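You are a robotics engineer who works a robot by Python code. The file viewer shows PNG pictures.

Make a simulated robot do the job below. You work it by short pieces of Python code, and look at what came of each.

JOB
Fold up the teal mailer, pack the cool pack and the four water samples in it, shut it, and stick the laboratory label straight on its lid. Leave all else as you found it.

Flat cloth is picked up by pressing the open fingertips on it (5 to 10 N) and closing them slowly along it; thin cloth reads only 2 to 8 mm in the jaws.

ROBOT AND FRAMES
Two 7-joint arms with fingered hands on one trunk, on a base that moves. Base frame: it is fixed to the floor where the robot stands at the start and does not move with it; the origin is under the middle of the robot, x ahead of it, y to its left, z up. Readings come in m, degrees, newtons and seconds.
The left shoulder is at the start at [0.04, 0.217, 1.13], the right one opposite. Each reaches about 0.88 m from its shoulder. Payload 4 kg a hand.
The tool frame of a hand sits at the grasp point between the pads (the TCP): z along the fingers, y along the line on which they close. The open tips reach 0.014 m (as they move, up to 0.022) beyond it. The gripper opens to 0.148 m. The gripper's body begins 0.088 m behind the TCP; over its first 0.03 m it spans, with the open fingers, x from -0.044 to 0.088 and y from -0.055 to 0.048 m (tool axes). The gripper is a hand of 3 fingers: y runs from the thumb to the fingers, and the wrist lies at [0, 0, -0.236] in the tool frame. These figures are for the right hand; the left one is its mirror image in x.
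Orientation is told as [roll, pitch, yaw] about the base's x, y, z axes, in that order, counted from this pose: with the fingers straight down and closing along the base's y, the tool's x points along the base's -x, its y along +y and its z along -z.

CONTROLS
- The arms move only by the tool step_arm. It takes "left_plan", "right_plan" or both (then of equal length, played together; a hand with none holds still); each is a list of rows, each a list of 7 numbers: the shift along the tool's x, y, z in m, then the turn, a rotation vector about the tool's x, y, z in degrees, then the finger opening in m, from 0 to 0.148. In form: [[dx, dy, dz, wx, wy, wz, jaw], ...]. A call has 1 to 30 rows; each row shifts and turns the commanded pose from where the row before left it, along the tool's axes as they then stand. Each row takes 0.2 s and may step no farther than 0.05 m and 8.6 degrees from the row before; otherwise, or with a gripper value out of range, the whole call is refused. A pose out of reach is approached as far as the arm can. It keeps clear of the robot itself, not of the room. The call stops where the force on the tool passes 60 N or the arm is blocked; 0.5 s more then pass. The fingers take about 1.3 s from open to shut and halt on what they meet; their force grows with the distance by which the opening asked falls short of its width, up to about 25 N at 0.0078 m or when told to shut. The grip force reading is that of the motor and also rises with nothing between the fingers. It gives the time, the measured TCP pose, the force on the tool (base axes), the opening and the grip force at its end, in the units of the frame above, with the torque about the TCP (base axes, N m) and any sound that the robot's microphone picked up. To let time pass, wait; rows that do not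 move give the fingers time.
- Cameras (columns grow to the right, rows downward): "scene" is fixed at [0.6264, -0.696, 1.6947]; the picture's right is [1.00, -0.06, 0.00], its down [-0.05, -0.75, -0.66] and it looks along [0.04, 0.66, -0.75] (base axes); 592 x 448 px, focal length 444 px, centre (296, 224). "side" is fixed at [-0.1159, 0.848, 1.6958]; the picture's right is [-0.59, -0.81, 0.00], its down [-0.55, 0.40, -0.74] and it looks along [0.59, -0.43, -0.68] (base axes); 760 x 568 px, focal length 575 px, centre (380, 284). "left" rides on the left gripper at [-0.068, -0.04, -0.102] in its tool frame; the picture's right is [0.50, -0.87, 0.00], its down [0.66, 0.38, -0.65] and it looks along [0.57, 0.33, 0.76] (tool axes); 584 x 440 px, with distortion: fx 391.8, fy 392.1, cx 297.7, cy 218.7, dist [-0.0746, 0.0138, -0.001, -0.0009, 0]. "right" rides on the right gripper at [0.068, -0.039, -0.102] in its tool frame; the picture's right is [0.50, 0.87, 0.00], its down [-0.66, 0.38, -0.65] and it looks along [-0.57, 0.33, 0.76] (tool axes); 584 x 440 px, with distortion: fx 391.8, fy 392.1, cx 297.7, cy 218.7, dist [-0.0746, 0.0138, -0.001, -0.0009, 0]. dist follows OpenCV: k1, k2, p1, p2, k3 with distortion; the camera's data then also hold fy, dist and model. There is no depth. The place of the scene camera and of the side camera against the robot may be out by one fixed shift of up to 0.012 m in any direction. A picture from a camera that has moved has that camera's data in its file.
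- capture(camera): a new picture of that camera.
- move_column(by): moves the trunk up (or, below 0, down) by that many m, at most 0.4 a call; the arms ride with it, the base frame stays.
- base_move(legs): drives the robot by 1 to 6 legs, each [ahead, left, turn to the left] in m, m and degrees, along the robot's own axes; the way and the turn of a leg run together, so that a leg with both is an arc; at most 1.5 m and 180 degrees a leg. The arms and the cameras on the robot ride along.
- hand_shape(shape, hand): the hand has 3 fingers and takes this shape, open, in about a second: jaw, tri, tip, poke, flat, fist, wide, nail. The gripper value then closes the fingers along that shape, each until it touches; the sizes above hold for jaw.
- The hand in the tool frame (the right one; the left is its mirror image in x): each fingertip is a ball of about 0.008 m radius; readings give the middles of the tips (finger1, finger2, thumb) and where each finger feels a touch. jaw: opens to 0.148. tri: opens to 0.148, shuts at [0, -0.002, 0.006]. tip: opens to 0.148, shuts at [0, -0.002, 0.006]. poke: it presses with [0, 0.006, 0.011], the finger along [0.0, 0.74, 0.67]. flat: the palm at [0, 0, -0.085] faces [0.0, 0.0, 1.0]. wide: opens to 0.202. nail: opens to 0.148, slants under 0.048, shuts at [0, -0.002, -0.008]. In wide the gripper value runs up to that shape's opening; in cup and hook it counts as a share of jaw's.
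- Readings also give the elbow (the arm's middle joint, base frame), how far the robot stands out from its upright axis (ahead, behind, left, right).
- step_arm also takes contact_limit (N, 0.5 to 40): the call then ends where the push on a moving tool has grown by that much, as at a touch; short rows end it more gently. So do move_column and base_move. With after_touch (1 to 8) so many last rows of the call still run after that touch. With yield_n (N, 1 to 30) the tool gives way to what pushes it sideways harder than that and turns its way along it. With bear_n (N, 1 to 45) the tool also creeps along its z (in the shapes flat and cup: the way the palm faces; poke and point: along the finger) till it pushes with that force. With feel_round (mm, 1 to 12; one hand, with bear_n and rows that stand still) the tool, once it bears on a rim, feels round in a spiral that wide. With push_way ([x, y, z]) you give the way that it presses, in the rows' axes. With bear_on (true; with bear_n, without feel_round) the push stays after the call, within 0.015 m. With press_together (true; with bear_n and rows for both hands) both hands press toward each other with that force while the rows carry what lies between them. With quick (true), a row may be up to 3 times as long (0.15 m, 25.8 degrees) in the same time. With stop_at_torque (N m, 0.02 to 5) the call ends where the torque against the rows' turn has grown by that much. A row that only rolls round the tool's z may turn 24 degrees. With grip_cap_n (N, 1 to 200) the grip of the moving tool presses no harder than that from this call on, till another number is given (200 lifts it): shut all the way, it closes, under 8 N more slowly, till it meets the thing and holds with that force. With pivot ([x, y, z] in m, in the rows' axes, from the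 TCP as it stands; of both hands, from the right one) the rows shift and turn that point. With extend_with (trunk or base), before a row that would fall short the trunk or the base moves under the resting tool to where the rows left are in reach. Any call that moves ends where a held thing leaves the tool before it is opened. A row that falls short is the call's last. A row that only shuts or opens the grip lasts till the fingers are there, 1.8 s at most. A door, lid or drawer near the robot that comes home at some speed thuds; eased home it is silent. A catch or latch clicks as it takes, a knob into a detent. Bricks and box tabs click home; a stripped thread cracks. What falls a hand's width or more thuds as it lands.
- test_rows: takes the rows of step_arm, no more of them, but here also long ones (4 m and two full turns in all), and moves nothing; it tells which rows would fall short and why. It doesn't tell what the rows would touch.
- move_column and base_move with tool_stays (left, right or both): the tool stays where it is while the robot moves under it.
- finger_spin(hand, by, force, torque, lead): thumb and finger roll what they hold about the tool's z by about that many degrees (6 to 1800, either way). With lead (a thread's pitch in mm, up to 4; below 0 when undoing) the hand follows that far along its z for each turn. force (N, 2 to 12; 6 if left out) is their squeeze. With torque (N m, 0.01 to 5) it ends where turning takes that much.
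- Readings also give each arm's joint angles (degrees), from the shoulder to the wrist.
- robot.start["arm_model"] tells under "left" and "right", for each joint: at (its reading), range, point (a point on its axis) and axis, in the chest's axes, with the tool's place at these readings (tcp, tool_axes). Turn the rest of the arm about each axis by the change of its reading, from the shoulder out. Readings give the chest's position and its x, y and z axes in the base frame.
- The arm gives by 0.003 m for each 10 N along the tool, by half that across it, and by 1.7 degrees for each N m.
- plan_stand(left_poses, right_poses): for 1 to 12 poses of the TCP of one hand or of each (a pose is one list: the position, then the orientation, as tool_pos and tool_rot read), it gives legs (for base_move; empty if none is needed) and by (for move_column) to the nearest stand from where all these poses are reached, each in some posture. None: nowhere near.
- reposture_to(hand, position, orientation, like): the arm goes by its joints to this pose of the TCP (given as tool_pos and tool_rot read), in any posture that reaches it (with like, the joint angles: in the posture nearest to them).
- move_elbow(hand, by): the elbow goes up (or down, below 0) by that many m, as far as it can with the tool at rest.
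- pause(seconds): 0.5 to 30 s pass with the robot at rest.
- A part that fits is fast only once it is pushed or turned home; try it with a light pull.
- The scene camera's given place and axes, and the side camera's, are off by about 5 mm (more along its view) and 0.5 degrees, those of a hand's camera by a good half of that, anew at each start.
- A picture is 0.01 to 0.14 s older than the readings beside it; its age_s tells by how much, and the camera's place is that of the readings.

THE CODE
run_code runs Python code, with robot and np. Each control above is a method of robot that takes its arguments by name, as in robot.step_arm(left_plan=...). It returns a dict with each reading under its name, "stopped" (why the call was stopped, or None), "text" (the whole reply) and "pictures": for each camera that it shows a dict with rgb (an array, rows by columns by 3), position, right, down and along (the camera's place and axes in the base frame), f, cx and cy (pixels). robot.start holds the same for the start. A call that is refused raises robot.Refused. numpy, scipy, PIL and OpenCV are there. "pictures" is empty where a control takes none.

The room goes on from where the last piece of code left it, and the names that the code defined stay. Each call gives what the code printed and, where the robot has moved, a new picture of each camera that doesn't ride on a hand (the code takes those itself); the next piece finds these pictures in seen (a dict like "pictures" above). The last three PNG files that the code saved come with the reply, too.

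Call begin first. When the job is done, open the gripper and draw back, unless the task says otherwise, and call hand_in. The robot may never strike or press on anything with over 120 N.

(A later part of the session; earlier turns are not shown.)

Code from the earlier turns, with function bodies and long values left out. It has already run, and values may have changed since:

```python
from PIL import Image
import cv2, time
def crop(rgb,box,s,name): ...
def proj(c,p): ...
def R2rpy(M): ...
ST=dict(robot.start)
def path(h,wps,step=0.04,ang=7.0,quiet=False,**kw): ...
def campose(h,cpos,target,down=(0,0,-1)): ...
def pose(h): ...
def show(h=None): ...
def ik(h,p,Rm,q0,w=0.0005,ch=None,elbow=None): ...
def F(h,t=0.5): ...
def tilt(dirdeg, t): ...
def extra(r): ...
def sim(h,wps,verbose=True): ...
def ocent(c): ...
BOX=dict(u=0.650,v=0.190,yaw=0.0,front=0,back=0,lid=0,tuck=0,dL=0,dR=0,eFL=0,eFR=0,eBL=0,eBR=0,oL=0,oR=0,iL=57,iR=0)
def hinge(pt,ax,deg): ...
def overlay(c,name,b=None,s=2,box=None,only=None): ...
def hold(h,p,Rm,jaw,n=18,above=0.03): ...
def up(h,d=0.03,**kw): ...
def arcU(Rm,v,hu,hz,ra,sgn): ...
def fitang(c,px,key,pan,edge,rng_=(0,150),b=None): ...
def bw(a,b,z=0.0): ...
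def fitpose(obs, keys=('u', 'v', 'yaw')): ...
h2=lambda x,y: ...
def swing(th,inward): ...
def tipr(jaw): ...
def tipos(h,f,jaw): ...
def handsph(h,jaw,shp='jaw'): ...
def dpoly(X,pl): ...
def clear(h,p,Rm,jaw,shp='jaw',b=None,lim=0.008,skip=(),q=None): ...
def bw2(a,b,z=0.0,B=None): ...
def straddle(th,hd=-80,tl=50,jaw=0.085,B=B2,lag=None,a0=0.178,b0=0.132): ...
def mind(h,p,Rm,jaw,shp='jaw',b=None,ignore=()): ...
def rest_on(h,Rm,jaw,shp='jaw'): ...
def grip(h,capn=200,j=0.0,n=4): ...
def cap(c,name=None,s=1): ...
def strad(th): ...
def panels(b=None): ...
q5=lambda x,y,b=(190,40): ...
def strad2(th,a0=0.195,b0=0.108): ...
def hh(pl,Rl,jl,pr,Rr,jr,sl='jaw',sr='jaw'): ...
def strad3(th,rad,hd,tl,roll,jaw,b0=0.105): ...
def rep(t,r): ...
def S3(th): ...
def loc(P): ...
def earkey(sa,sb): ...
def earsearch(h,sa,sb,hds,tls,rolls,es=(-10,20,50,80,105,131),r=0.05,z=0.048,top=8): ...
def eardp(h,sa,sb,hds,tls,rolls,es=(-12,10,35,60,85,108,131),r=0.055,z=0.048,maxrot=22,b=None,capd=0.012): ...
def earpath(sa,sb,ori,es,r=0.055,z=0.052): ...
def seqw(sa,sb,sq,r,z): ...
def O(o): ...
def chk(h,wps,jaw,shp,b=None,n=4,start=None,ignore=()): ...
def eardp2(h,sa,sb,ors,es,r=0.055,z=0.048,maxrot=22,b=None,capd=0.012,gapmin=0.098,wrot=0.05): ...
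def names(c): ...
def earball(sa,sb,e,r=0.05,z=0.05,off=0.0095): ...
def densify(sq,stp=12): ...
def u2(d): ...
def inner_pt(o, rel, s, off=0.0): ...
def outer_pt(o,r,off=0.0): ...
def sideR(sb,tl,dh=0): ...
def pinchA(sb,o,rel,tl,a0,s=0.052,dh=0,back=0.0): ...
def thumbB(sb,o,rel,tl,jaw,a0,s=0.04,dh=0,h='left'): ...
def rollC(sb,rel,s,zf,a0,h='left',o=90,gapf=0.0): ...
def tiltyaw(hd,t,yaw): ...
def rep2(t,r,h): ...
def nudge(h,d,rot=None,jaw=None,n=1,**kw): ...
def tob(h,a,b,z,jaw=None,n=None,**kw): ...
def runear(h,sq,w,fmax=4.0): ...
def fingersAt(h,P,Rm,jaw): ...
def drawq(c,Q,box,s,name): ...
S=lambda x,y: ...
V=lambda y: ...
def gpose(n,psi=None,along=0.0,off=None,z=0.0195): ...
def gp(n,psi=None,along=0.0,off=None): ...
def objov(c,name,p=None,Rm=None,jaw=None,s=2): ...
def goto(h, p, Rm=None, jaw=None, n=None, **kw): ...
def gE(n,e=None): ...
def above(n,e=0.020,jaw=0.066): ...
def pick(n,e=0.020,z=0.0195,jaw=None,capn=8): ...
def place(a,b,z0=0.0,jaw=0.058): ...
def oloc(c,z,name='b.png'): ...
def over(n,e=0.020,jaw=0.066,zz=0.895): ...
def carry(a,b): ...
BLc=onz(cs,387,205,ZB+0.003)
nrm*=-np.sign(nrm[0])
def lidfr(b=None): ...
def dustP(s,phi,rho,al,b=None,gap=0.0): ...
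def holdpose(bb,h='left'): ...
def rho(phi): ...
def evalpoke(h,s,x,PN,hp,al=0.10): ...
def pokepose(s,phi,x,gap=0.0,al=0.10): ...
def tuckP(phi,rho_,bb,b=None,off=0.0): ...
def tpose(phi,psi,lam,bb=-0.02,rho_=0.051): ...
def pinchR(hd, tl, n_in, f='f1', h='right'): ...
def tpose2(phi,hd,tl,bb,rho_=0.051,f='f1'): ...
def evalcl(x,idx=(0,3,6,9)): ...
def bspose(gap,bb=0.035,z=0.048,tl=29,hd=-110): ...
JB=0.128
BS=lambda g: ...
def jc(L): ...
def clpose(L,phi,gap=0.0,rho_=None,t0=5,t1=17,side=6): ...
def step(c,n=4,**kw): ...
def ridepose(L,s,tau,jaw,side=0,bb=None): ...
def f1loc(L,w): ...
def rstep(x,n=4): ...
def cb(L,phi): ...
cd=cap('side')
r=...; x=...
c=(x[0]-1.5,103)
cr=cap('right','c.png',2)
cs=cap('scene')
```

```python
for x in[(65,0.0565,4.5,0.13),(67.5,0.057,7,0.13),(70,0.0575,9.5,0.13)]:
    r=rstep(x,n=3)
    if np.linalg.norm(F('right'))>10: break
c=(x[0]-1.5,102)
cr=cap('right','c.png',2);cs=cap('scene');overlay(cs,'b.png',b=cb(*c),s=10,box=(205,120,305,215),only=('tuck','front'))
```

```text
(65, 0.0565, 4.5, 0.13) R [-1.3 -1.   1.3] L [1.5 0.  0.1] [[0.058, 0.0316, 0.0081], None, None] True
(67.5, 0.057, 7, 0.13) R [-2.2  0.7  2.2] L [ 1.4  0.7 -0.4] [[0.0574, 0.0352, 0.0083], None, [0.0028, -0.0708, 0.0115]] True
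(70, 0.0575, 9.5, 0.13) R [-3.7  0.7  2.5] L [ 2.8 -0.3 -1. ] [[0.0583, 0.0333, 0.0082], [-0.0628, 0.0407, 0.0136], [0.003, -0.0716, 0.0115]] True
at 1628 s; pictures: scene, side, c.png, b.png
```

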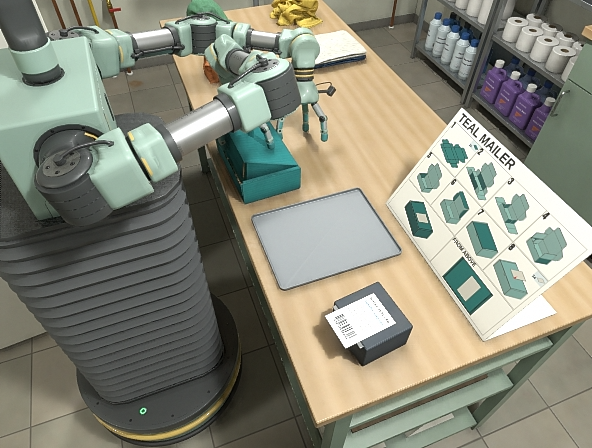

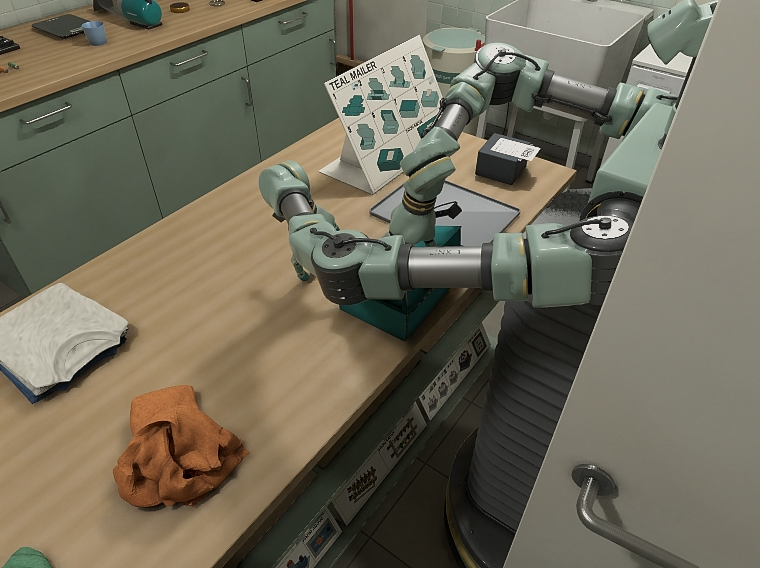

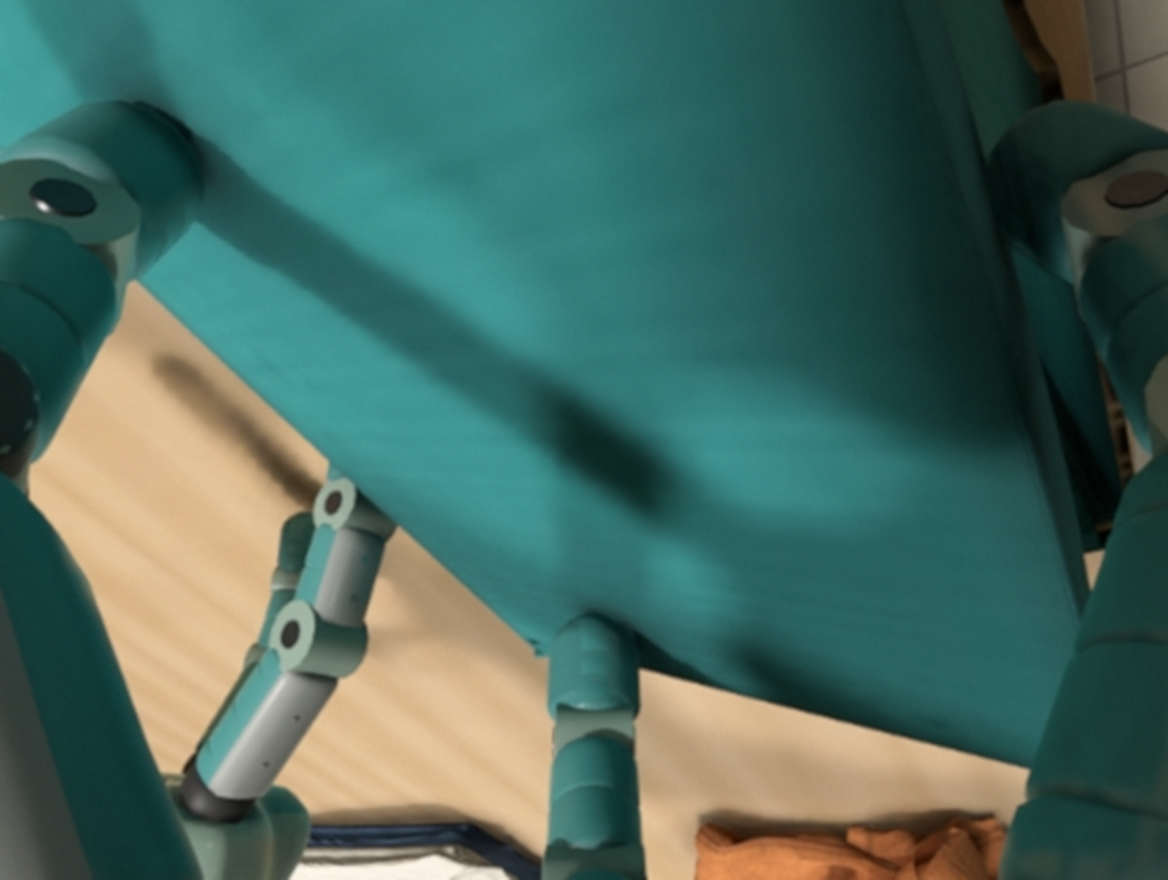

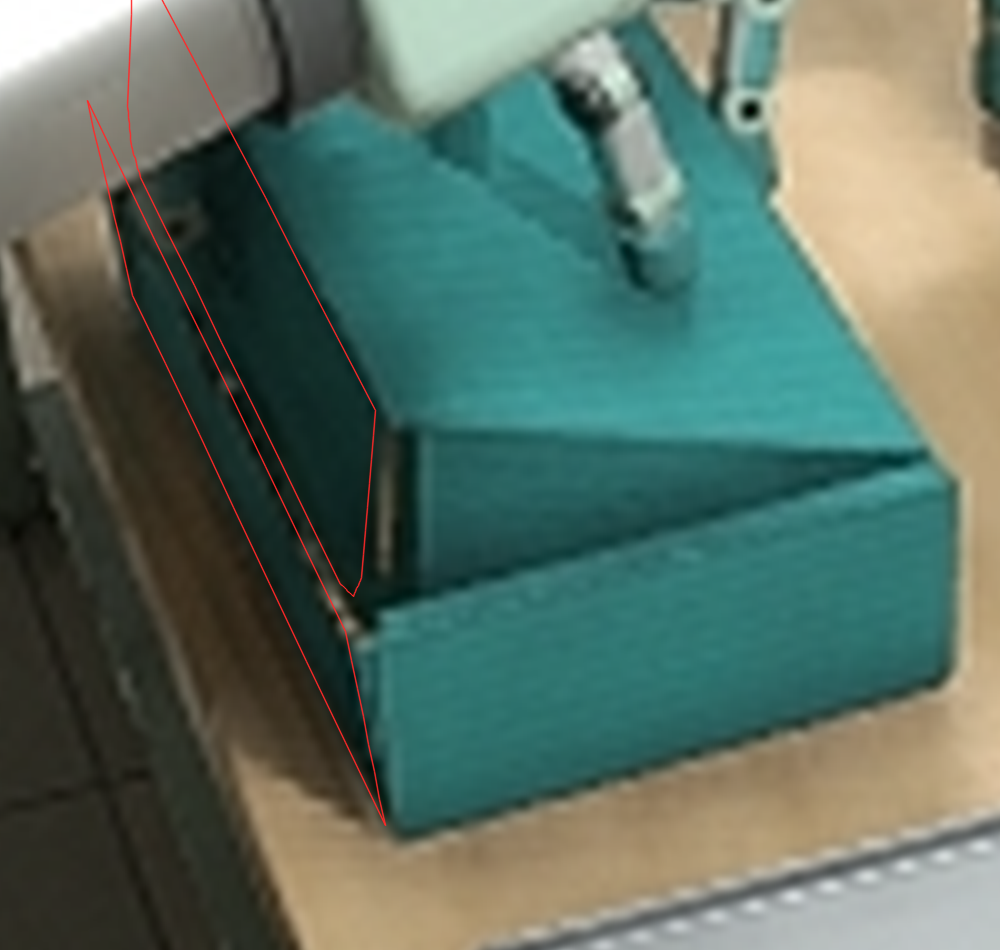

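```python
RD=[(71,0.059,6,0.13),(72,0.061,0,0.13),(73,0.064,-5,0.13),(76,0.066,-8,0.13),(80,0.067,-8,0.13),(84,0.068,-8,0.13),(87,0.068,-8,0.13)]
WR_=[ridepose(*x) for x in RD];sim('right',WR_[::3],False);print([hh(*pose('left'),JB,*w)[0] for w in WR_],[f1loc(x[0],w) for x,w in zip(RD,WR_)])
for x in RD:
    r=rstep(x,n=3)
    if np.linalg.norm(F('right'))>14: break
c=(x[0]-1.5,90)
cr=cap('right','c.png',2);cs=cap('scene');overlay(cs,'b.png',b=cb(*c),s=10,box=(205,120,305,215),only=('tuck','front'))
```

```text
worst 0.000 doorgap 9.000 | every row is in reach
[0.055, 0.057, 0.06, 0.062, 0.064, 0.065, 0.066] [array([0.1582, 0.0368]), array([0.1651, 0.0243]), array([0.1711, 0.0133]), array([0.1749, 0.0019]), array([ 0.1764, -0.0057]), array([ 0.1774, -0.0133]), array([ 0.1771, -0.019 ])]
(71, 0.059, 6, 0.13) R [1.1 0.6 3.1] L [ 0.4 -0.2 -0.4] [[0.0578, 0.0328, 0.0077], [-0.0658, 0.0408, 0.0129], [0.004, -0.0762, 0.0122]] True
(72, 0.061, 0, 0.13) R [ 2.  -1.3  5.1] L [-0.5 -0.6 -0.8] [[0.056, 0.0327, 0.0081], [-0.0641, 0.0423, 0.0142], [0.0043, -0.0777, 0.0132]] False
(73, 0.064, -5, 0.13) R [ 3.1 -0.3  3. ] L [ 0.4  0.1 -0.3] [None, [-0.0644, 0.0429, 0.0143], [0.0039, -0.0774, 0.0142]] False
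(76, 0.066, -8, 0.13) R [2.9 0.8 3.5] L [ 0.5  0.7 -1.1] [None, [-0.0652, 0.043, 0.0125], [0.0037, -0.0775, 0.0132]] False
(80, 0.067, -8, 0.13) R [1.6 0.  2.5] L [-0.3 -0.  -0.2] [None, [-0.0644, 0.0421, 0.014], [0.0042, -0.0764, 0.0121]] False
(84, 0.068, -8, 0.13) R [ 1.5 -1.   4. ] L [-0.1  0.2 -0.3] [None, [-0.0658, 0.0406, 0.0139], [0.002, -0.078, 0.0135]] False
(87, 0.068, -8, 0.13) R [ 0.9 -1.4  3.4] L [-0.2  0.2  0. ] [None, [-0.0704, 0.0348, 0.0132], [-0.0042, -0.077, 0.0134]] False
at 1648 s; pictures: scene, side, c.png, b.png
```

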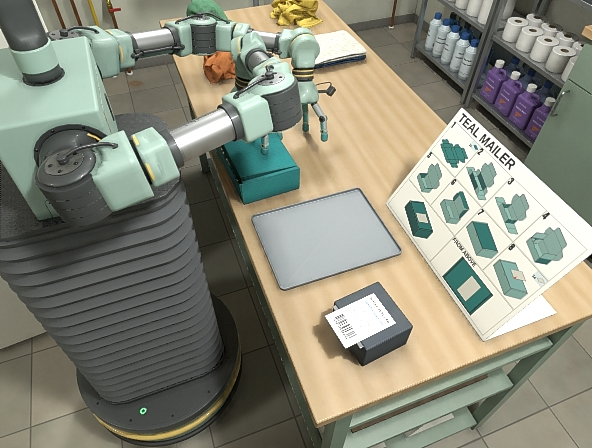

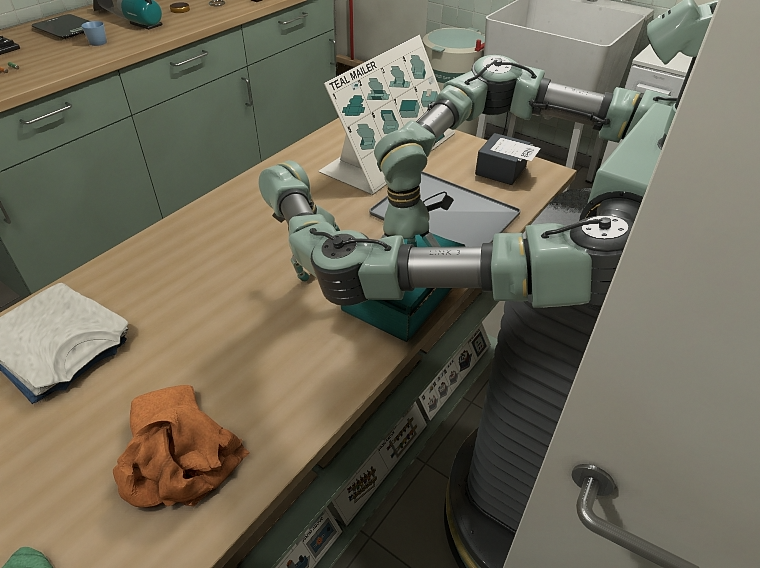

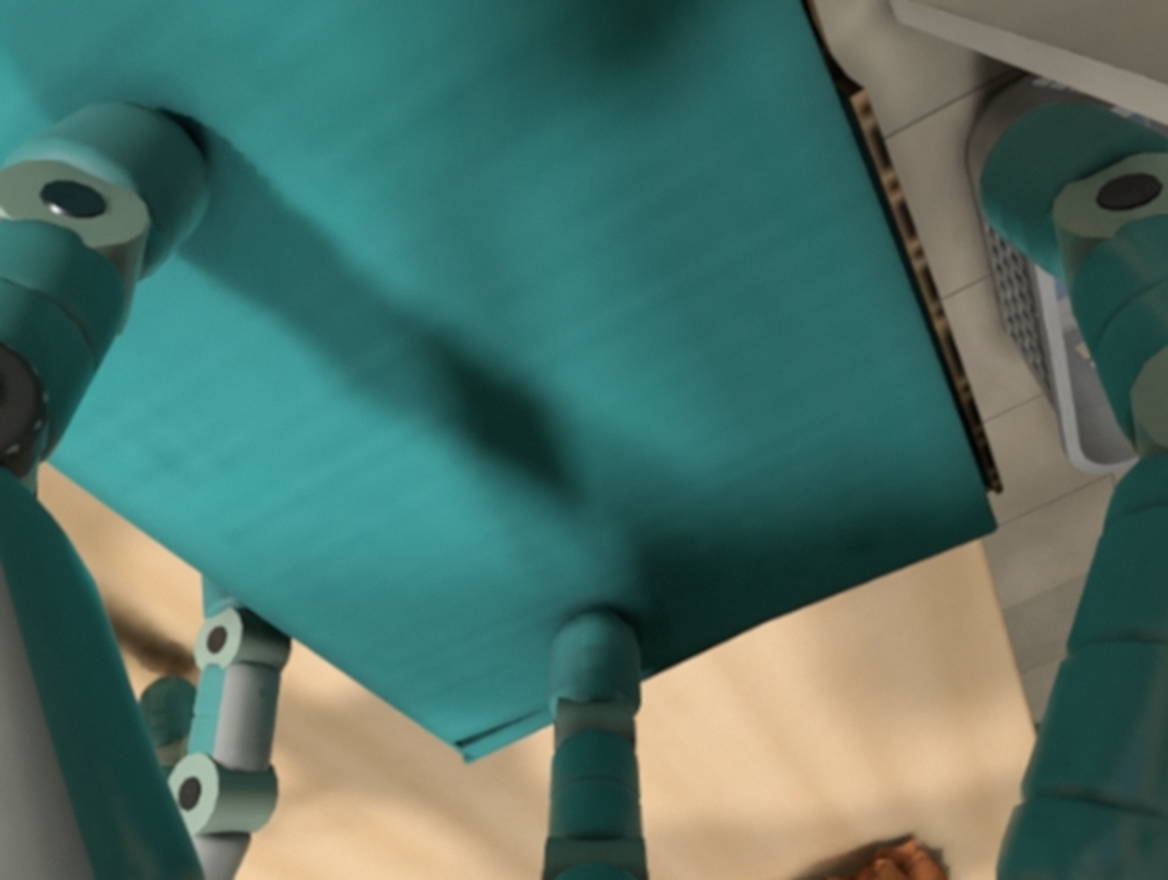

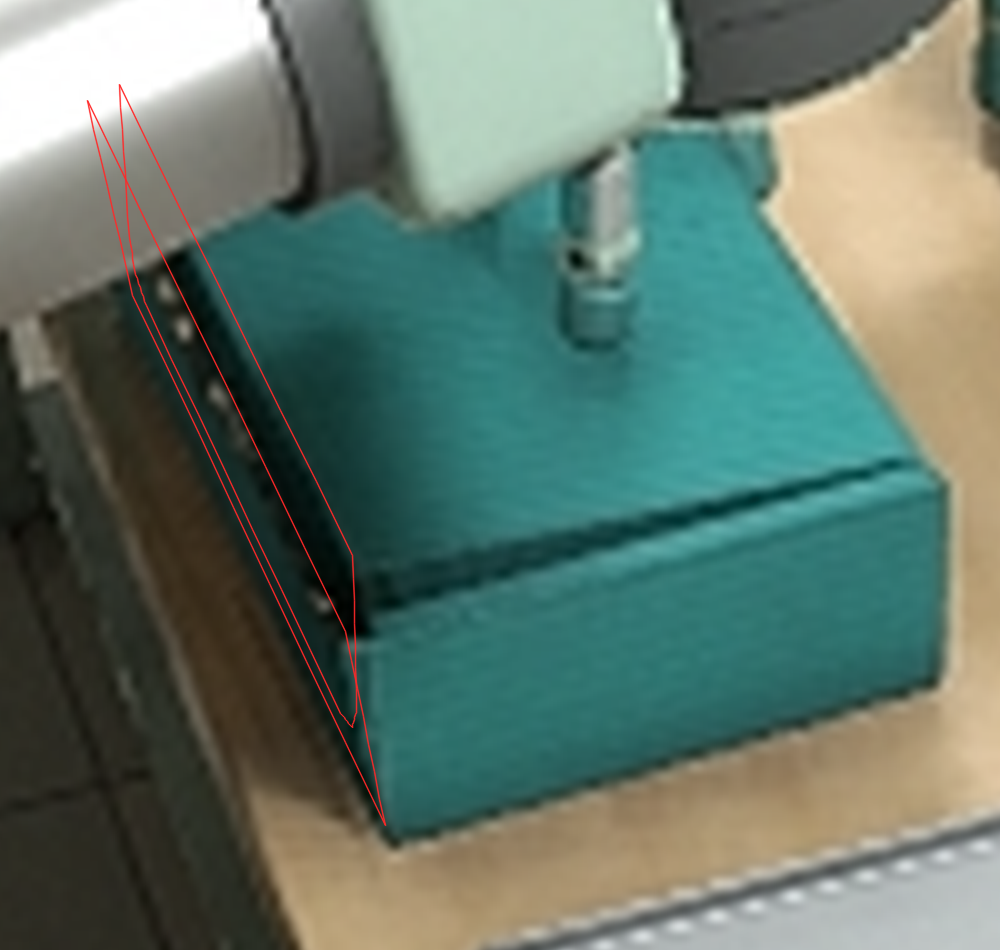

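```python
def tipz(h='right'):
    p,Rm=pose(h);return [loc(p+Rm@np.array(t)) for t in ST[h+'_fingertips']]
for i in range(8):
    r=nudge('right',(0,0,-0.0015),n=1);tz=tipz();print(F('right').round(1),tz[1],tz[2],extra(r))
    if F('right')[2]>16: break
cr=cap('right','c.png',1.5);cs=cap('scene');crop(cs['rgb'],(205,110,315,215),9,'b.png')
```

```text
[-0.9 -1.2  3.2] [0.0078 0.0805 0.0853] [ 0.009  -0.0463  0.0855] 
[ 0.1 -0.7  2.7] [0.008  0.0803 0.085 ] [ 0.0087 -0.0457  0.0839] 
[-1.   0.3  2.7] [0.0073 0.0817 0.0828] [ 0.0086 -0.0464  0.0837] 
[-0.3  0.4  1.6] [0.0094 0.0811 0.0812] [ 0.0087 -0.0446  0.0806] 
[-0.3 -0.2  3.7] [0.0087 0.0807 0.0791] [ 0.0091 -0.0467  0.0777] 
[-0.5  1.1  6.7] [0.0092 0.0812 0.0808] [ 0.0101 -0.0464  0.0799] 
[-2.   1.2  7.3] [0.0086 0.0808 0.0795] [ 0.0097 -0.0459  0.0794] 
[-2.3  1.5 11.4] [0.008  0.0799 0.0796] [ 0.0086 -0.0455  0.0796]
at 1663 s; pictures: scene, side, c.png, b.png
```

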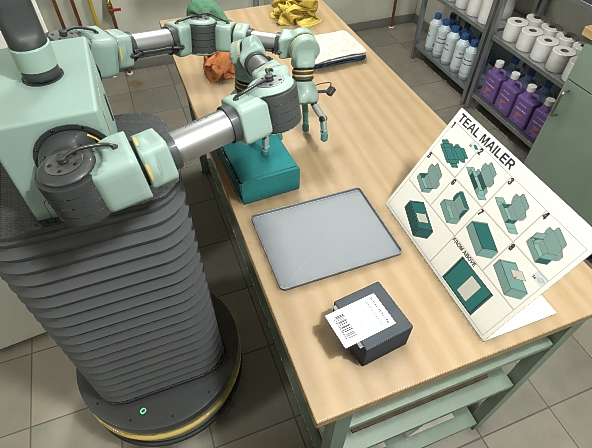

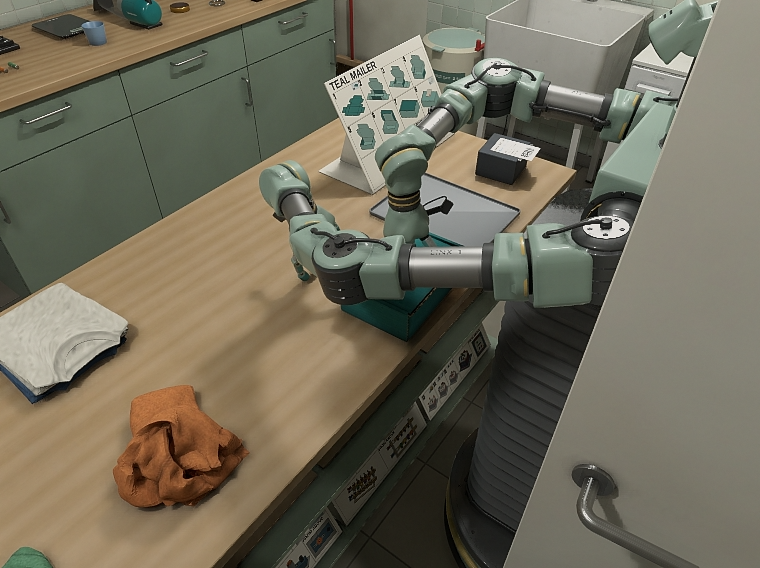

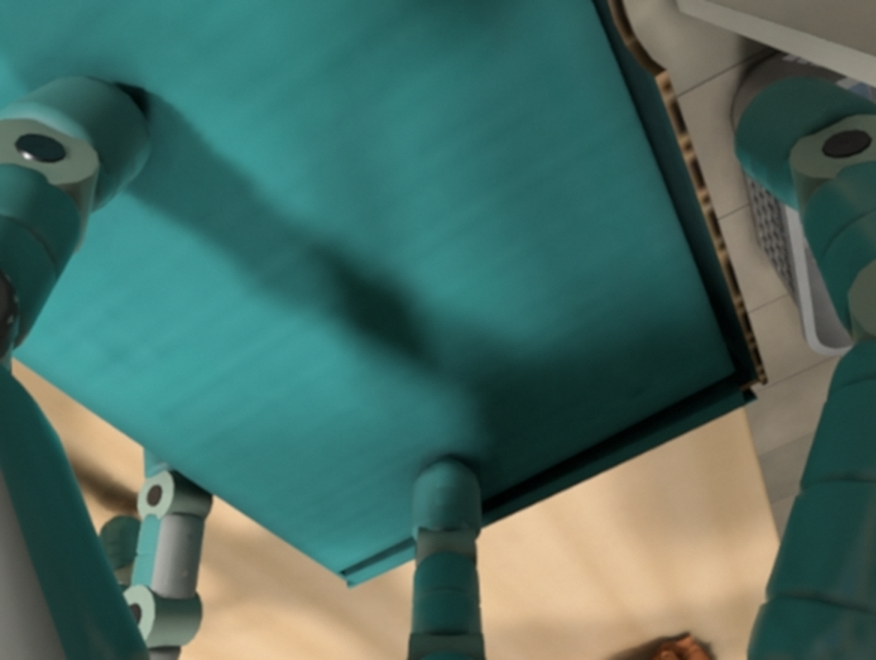

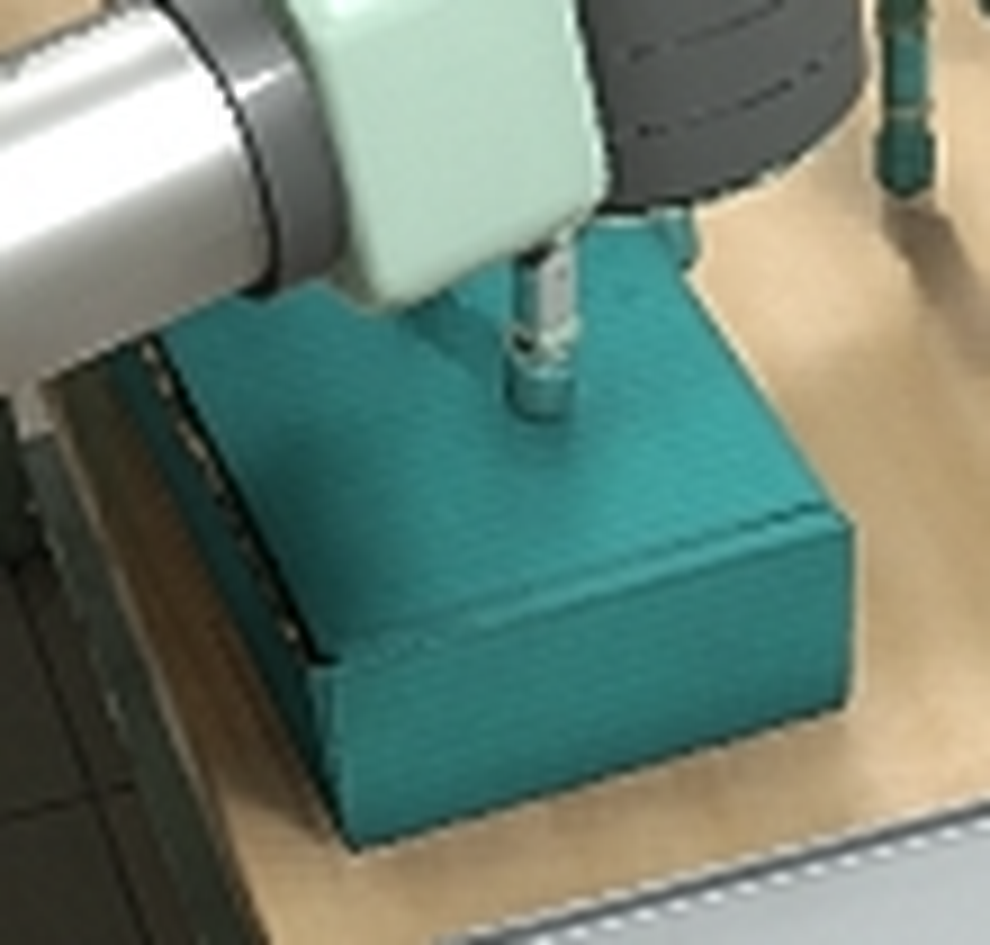

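```python
for i in range(7):
    r=nudge('right',(0,0,0.002),n=1);tz=tipz();print(F('right').round(1),tz[1],bool(r.get('right_touch')),extra(r))
up('right',0.06)
pl,Rl=pose('left')
wl=[(pl+[0.025,0.01,0.03],Rl,None),((0.80,0.26,0.99),Rl,None),((0.70,0.36,1.05),tilt(-90,12)@V(70),0.07)]
chk('left',wl,JB,'jaw',b=cb(88,90));sim('left',wl,False);path('left',wl)
robot.pause(seconds=3)
cr=cap('right');overlay(cr,'a.png',b=cb(90,88));cs=cap('scene');crop(cs['rgb'],(205,110,315,215),9,'b.png');cd=cap('side');crop(cd['rgb'],(320,220,480,350),6.5,'c.png')
```

```text
[-1.5  1.1  7.3] [0.0091 0.0809 0.0802] True 
[-1.   0.8  3.6] [0.0087 0.0811 0.0805] True 
[-0.6  0.3  0.4] [0.0087 0.0784 0.0806] False 
[-0.  -0.4 -1.1] [0.0091 0.0792 0.0819] False 
[-0.1  0.4  0.1] [0.0095 0.0793 0.0844] False 
[-0.5 -0.4  0.1] [0.0087 0.0778 0.0849] False 
[ 0.4 -0.2  0.3] [0.0088 0.0797 0.0866] False 
   back/f2.d:4 | back/f2.tip:31 | oL/f2.tip:107
  worst 0.000 doorgap 0.139 | every row is in reach
L p [0.6988 0.3584 1.0491] r [-4.5 11.2 69.7] F [-0.7 -1.1  0.8] w 0.0674 g 0.0 el [0.43 0.49 1.22] q [  98   63  -85   87 -117  120  -35]
at 1680 s; pictures: scene, side, a.png, b.png, c.png
```

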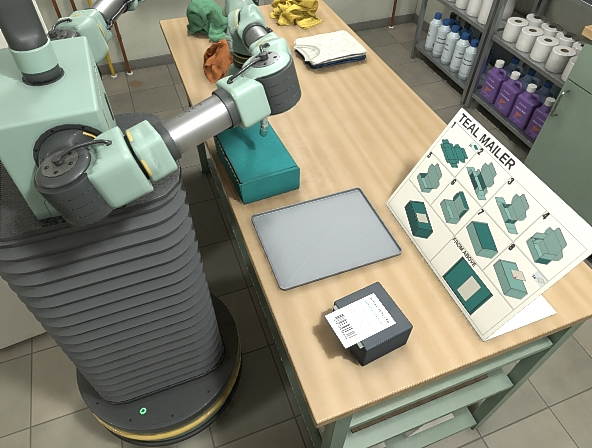

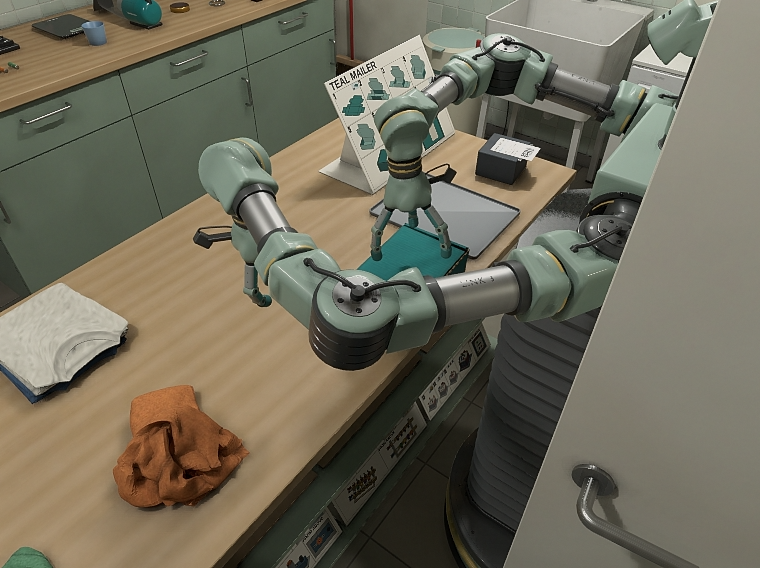

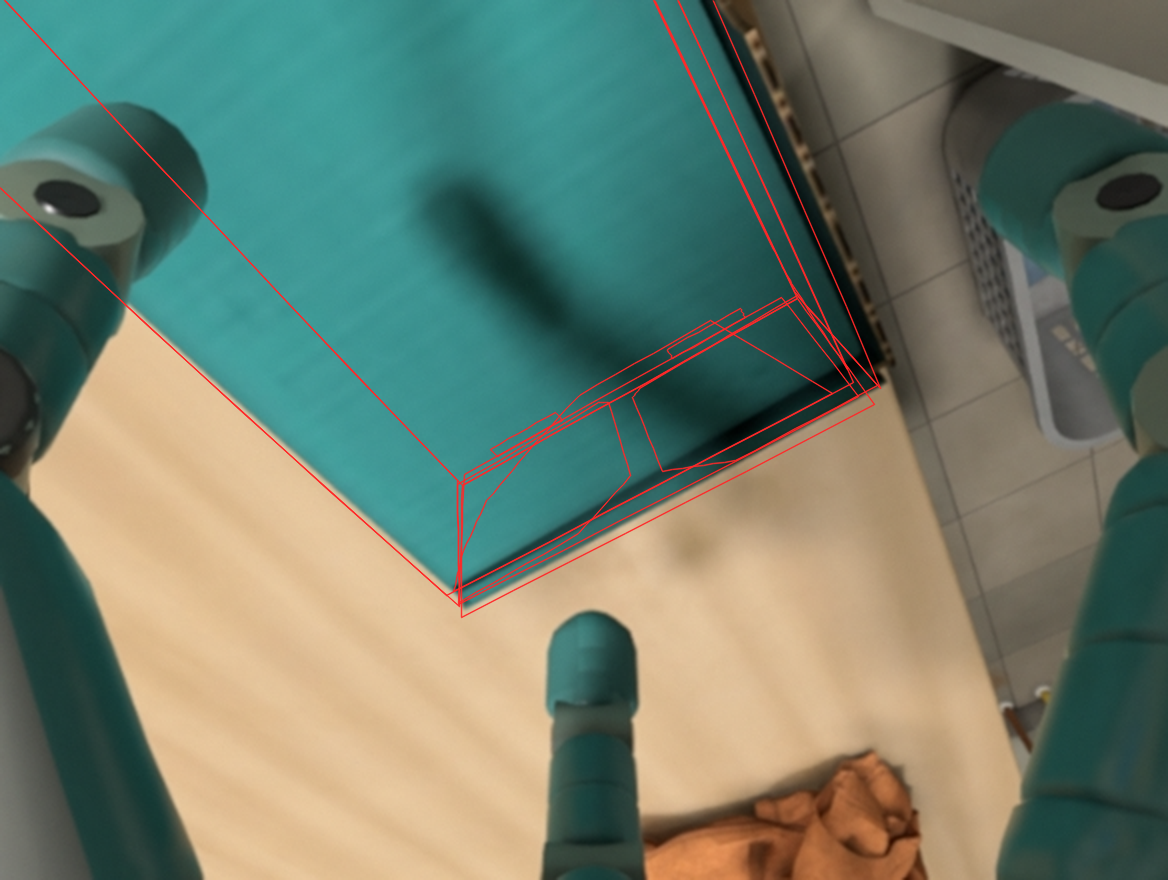

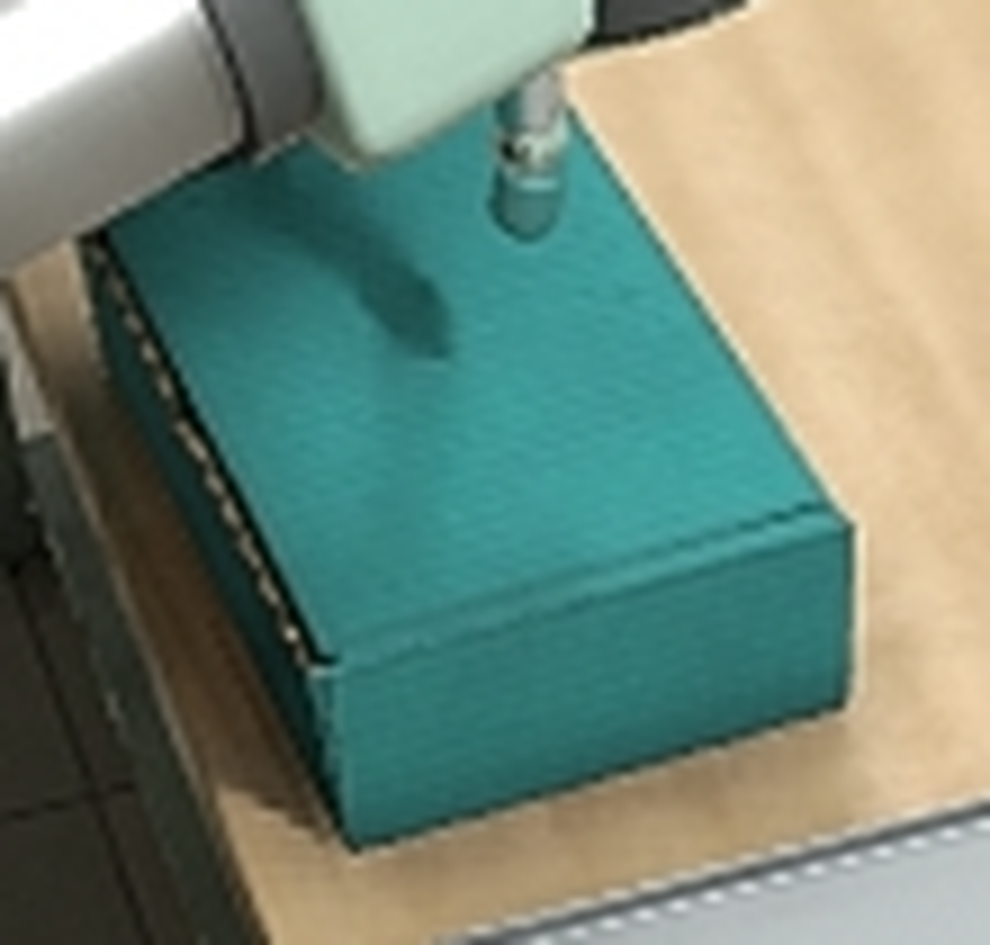

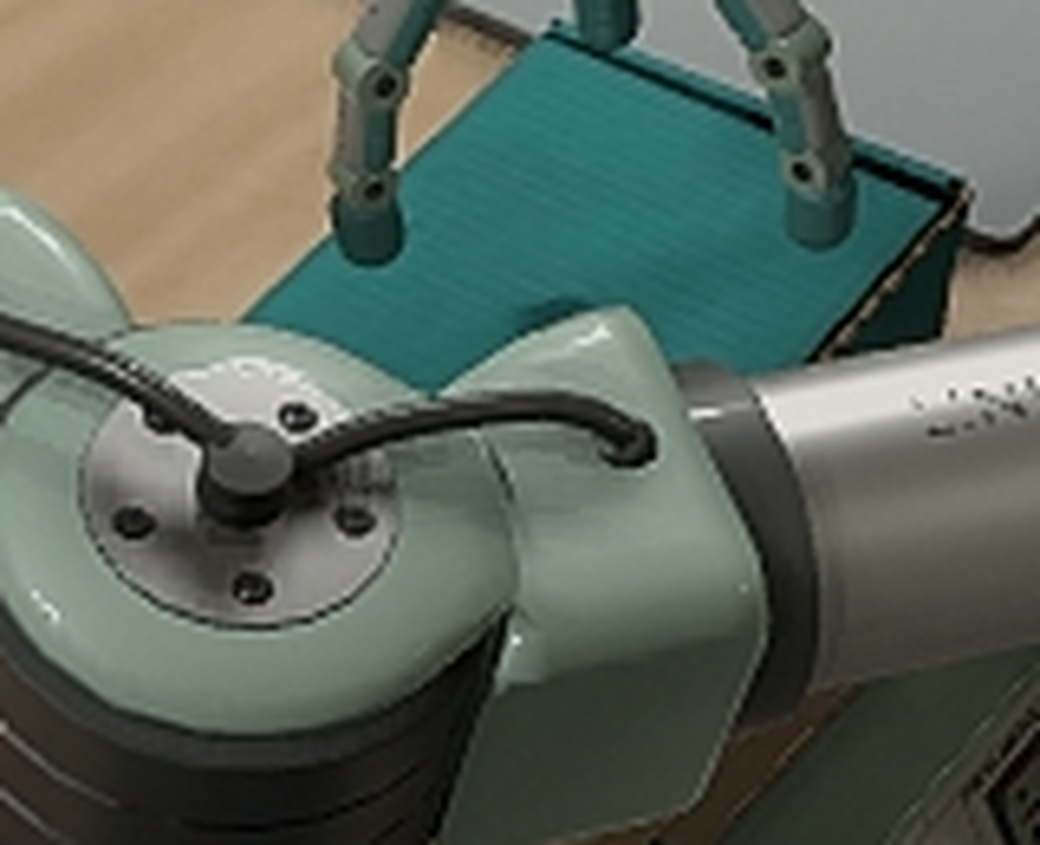

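```python
BOX.update(back=91.5,lid=89.5,tuck=88,u=0.631,v=0.074)
pc,Rc=campose('right',np.array([0.70,-0.42,1.13]),np.array([0.945,-0.43,0.92]));print(pc,R2rpy(Rc),Rc[:,2])
for cp,tg in(((0.70,-0.42,1.13),(0.945,-0.43,0.92)),((0.66,-0.36,1.15),(0.945,-0.43,0.92))):
  for dn in((0,0,-1),(0,1,0),(0,-1,0),(0,0,1),(0,1,-1),(0,-1,-1),(0,1,1),(0,-1,1)):
    pc,Rc=campose('right',np.array(cp),np.array(tg),dn);q,e,a,el_=ik('right',pc,Rc,np.array(ST['right_joint angles'],float),w=0.001)
    print(dn,pc.round(3),Rc[:,2].round(2),q.round(),round(e,3),round(a))
```

```text
[ 0.8022 -0.4238  1.052 ] [-90.4117  59.8987  87.2901] [ 0.9991 -0.0411  0.0036]
(0, 0, -1) [ 0.802 -0.424  1.052] [ 1.   -0.04  0.  ] [  20.    6.   29.  118. -162.   63. -104.] 0.002 2
(0, 1, 0) [ 0.798 -0.431  1.047] [ 0.56 -0.68 -0.48] [ 121.   33. -145.  110. -161.  101.  103.] 0.0 0
(0, -1, 0) [ 0.797 -0.417  1.046] [ 0.59  0.63 -0.51] [ 84.  72. -86.  85. -59.  50. 169.] 0.0 0
(0, 0, 1) [ 0.793 -0.424  1.041] [ 0.15 -0.01 -0.99] [ 108.   49. -107.   76. -112.  100.  117.] 0.0 0
(0, 1, -1) [ 0.8  -0.43  1.05] [ 0.82 -0.55 -0.19] [ 124.   35. -145.  111. -162.   93.   75.] 0.024 19
(0, -1, -1) [ 0.8   -0.418  1.05 ] [ 0.85  0.49 -0.2 ] [ 65.  79. -78. 100. -12.   9. 170.] 0.0 0
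(0, 1, 1) [ 0.795 -0.43   1.043] [ 0.3  -0.54 -0.79] [ 120.   38. -132.   95. -133.   97.  108.] 0.0 0
(0, -1, 1) [ 0.795 -0.418  1.043] [ 0.33  0.5  -0.8 ] [ 92.  62. -86.  74. -88.  83. 145.] 0.0 0
(0, 0, -1) [ 0.763 -0.385  1.077] [ 0.97 -0.24  0.05] [  24.  -21.   43.  128. -162.   62. -130.] 0.011 8
(0, 1, 0) [ 0.757 -0.391  1.072] [ 0.48 -0.78 -0.39] [ 123.   23. -145.  115. -158.  118.  105.] 0.0 0
(0, -1, 0) [ 0.759 -0.377  1.07 ] [ 0.67  0.5  -0.54] [ 132.   72. -145.  103.  -37.   25.  170.] 0.009 6
(0, 0, 1) [ 0.754 -0.383  1.065] [ 0.19 -0.05 -0.98] [ 111.   52. -103.   92. -118.  104.  140.] 0.0 0
(0, 1, -1) [ 0.76  -0.39   1.075] [ 0.74 -0.67 -0.11] [ 125.   22. -145.  118. -162.  116.   79.] 0.025 17
(0, -1, -1) [ 0.762 -0.379  1.074] [ 0.92  0.33 -0.18] [ 64.  82. -77. 122.   4. -24. 170.] 0.0 0
(0, 1, 1) [ 0.754 -0.39   1.068] [ 0.23 -0.62 -0.75] [ 125.   31. -135.  101. -131.  106.  120.] 0.0 0
(0, -1, 1) [ 0.756 -0.378  1.067] [ 0.42  0.38 -0.82] [  73.   64.  -53.   98. -116.   94.  170.] 0.0 0
at 1680 s; pictures: none, as the robot has not moved
```

```python
pc,Rc=campose('right',np.array([0.72,-0.43,1.12]),np.array([0.965,-0.43,0.95]),(0,0,1))
wps=[((0.64,-0.15,1.04),V(30),0.148),(pc,Rc,0.148)]
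sim('right',wps);path('right',wps)
c1=cap('right');Image.fromarray(c1['rgb'][::-1,::-1]).resize((1168,880),Image.LANCZOS).save('a.png')
def cardview(c,name,res=0.0004):
    ex=np.array([0,-1.,0]);ey=np.cross(nrm,ex);ey*=np.sign(ey[2]);ex=np.cross(ey,nrm);ex*=-np.sign(ex[1])
    xs=np.arange(-0.01,0.43,res);ys=np.arange(0.31,-0.01,-res);Y,X=np.meshgrid(ys,xs,indexing='ij')
    P=BLc+X.reshape(-1,1)*ex+Y.reshape(-1,1)*ey;uv=proj(c,P).reshape(*X.shape,2).astype(np.float32)
    Image.fromarray(cv2.remap(c['rgb'],uv[...,0]-0.5,uv[...,1]-0.5,cv2.INTER_CUBIC)).save(name)
cardview(c1,'b.png')
```

```text
q [ 110   31 -101  111 -105  101  107] el [ 0.55 -0.42  1.3 ] err 0.000
   q [ 106   49 -104   73 -113   94  116] el [ 0.5  -0.51  1.26] err 0.000
  worst 0.000 doorgap 9.000 | every row is in reach
R p [ 0.8199 -0.43    1.0384] r [  7.7 -12.3 -31.2] F [-0.6 -0.1  0.5] w 0.1474 g 0.1 el [ 0.49 -0.52  1.25] q [ 105   50 -102   76 -115   95  117]
at 1684 s; pictures: scene, side, a.png, b.png
```

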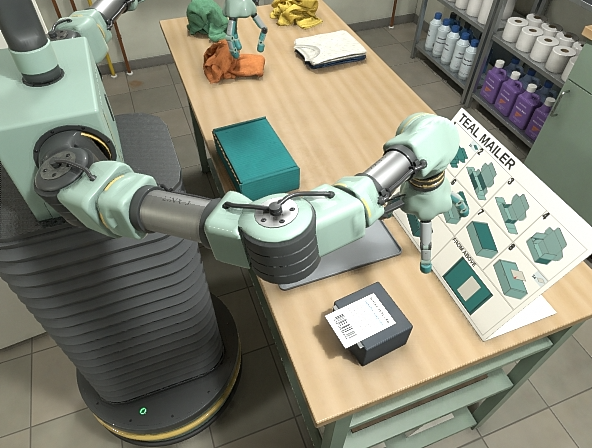

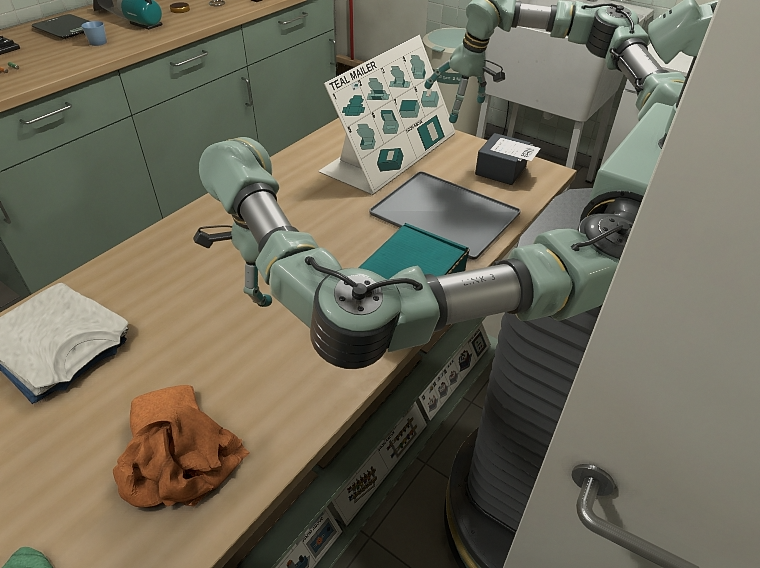

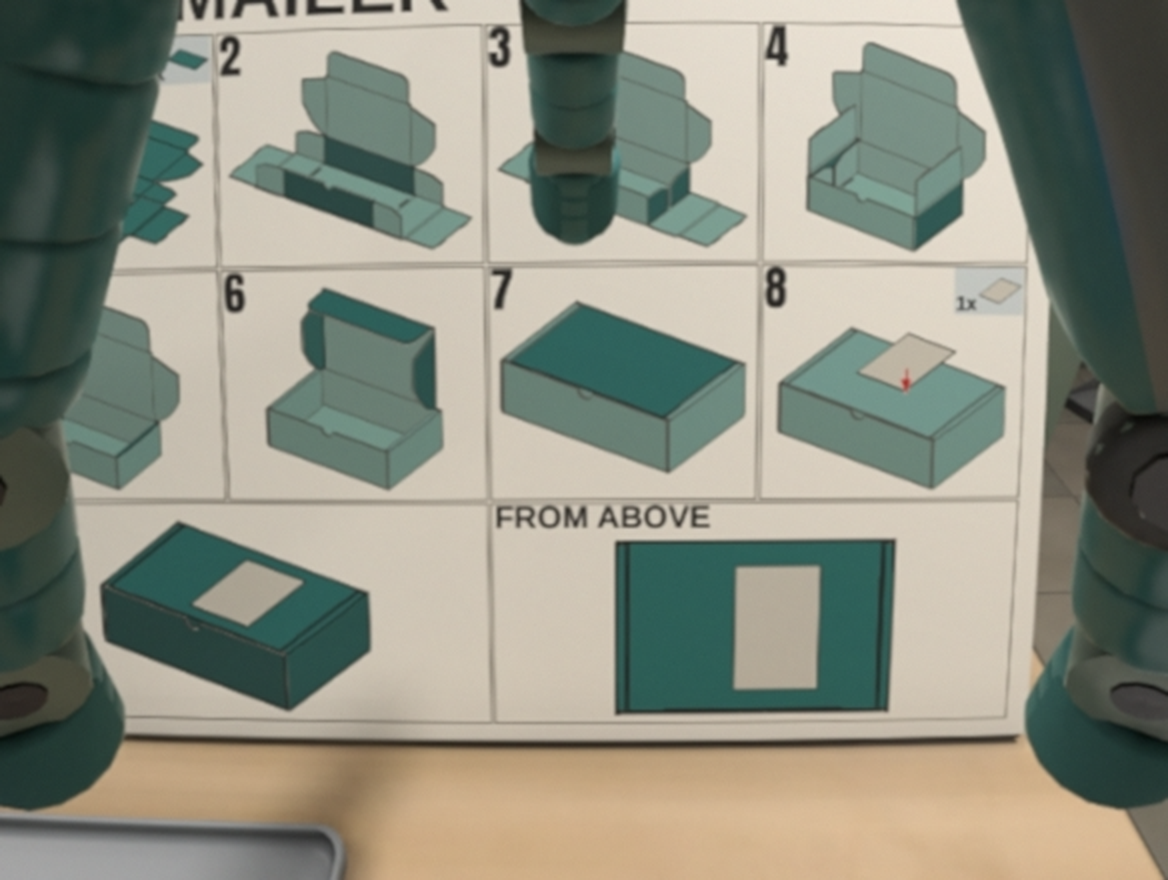

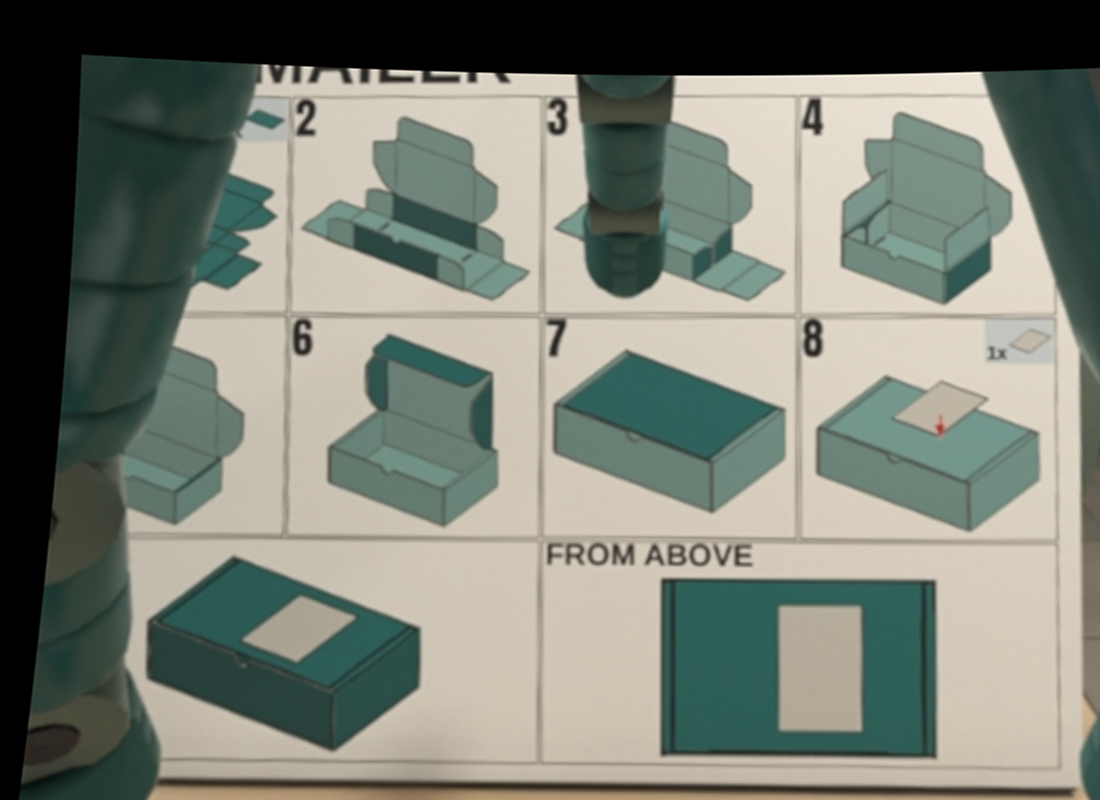

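```python
q0=np.array(ST['right_joint angles'],float)
def viewopts(h,cp,tg,dns):
    q0=np.array(ST[h+'_joint angles'],float)
    for dn in dns:
        pc,Rc=campose(h,np.array(cp),np.array(tg),dn);q,e,a,el_=ik(h,pc,Rc,q0,w=0.001)
        print(dn,pc.round(3),Rc[:,2].round(2),q.round(),el_.round(2),round(e,3),round(a))
DN=[(1,0,0),(1,1,0),(0,1,0),(-1,1,0),(-1,0,0),(-1,-1,0),(0,-1,0),(1,-1,0)]
viewopts('right',(0.66,-0.46,1.15),(0.665,-0.46,0.92),DN)
viewopts('right',(0.60,-0.27,1.02),(0.64,-0.46,0.91),[(0,0,1),(1,0,1),(-1,0,1),(1,0,0),(-1,0,0)])
```

```text
(1, 0, 0) [ 0.656 -0.46   1.021] [-0.64  0.   -0.77] [ 110.   37. -139.   56. -108.  144.   69.] [ 0.54 -0.46  1.27] 0.0 0
(1, 1, 0) [ 0.658 -0.465  1.021] [-0.45 -0.46 -0.77] [ 119.   35. -142.   82. -114.  125.   61.] [ 0.53 -0.45  1.32] 0.0 0
(0, 1, 0) [ 0.663 -0.467  1.022] [ 0.02 -0.65 -0.76] [ 128.   40. -145.  111. -130.  108.   55.] [ 0.49 -0.48  1.35] 0.0 0
(-1, 1, 0) [ 0.668 -0.465  1.022] [ 0.48 -0.46 -0.75] [ 134.   59. -145.  132. -154.   97.   29.] [ 0.41 -0.56  1.31] 0.0 0
(-1, 0, 0) [ 0.67  -0.46   1.022] [ 0.67 -0.   -0.74] [  94.   46. -145.    4.  -64.  152.  170.] [ 0.51 -0.51  1.19] 0.106 55
(-1, -1, 0) [ 0.668 -0.455  1.022] [ 0.48  0.46 -0.75] [ 116.   76. -145.   75.  -24.   72.  170.] [ 0.35 -0.61  1.22] 0.05 29
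(0, -1, 0) [ 0.662 -0.453  1.022] [ 0.02  0.65 -0.76] [ 126.   65. -145.   76.  -55.   92.  170.] [ 0.39 -0.58  1.27] 0.002 1
(1, -1, 0) [ 0.657 -0.455  1.021] [-0.45  0.46 -0.77] [ 103.   52. -116.   54. -101.  142.  111.] [ 0.49 -0.53  1.23] 0.0 0
(0, 0, 1) [ 0.622 -0.376  0.95 ] [ 0.07 -0.33 -0.94] [  71.   57.  -62.  109. -162.  154.  170.] [ 0.46 -0.55  1.13] 0.031 20
(1, 0, 1) [ 0.617 -0.378  0.952] [-0.36 -0.52 -0.77] [  98.   39. -112.  100. -142.  145.  170.] [ 0.54 -0.47  1.22] 0.0 0
(-1, 0, 1) [ 0.628 -0.376  0.953] [ 0.6  -0.34 -0.72] [-64. 121.  44. 142.  72. -96. 170.] [ 0.44 -0.56  1.26] 0.016 6
(1, 0, 0) [ 0.616 -0.381  0.956] [-0.51 -0.75 -0.43] [ 104.   17. -144.   87. -122.  138.  140.] [ 0.59 -0.35  1.25] 0.0 0
(-1, 0, 0) [ 0.63  -0.378  0.957] [ 0.78 -0.54 -0.31] [   3.   23.  -23.  142.   -3. -117.  141.] [ 0.29 -0.39  0.85] 0.013 3
at 1684 s; pictures: none, as the robot has not moved
```

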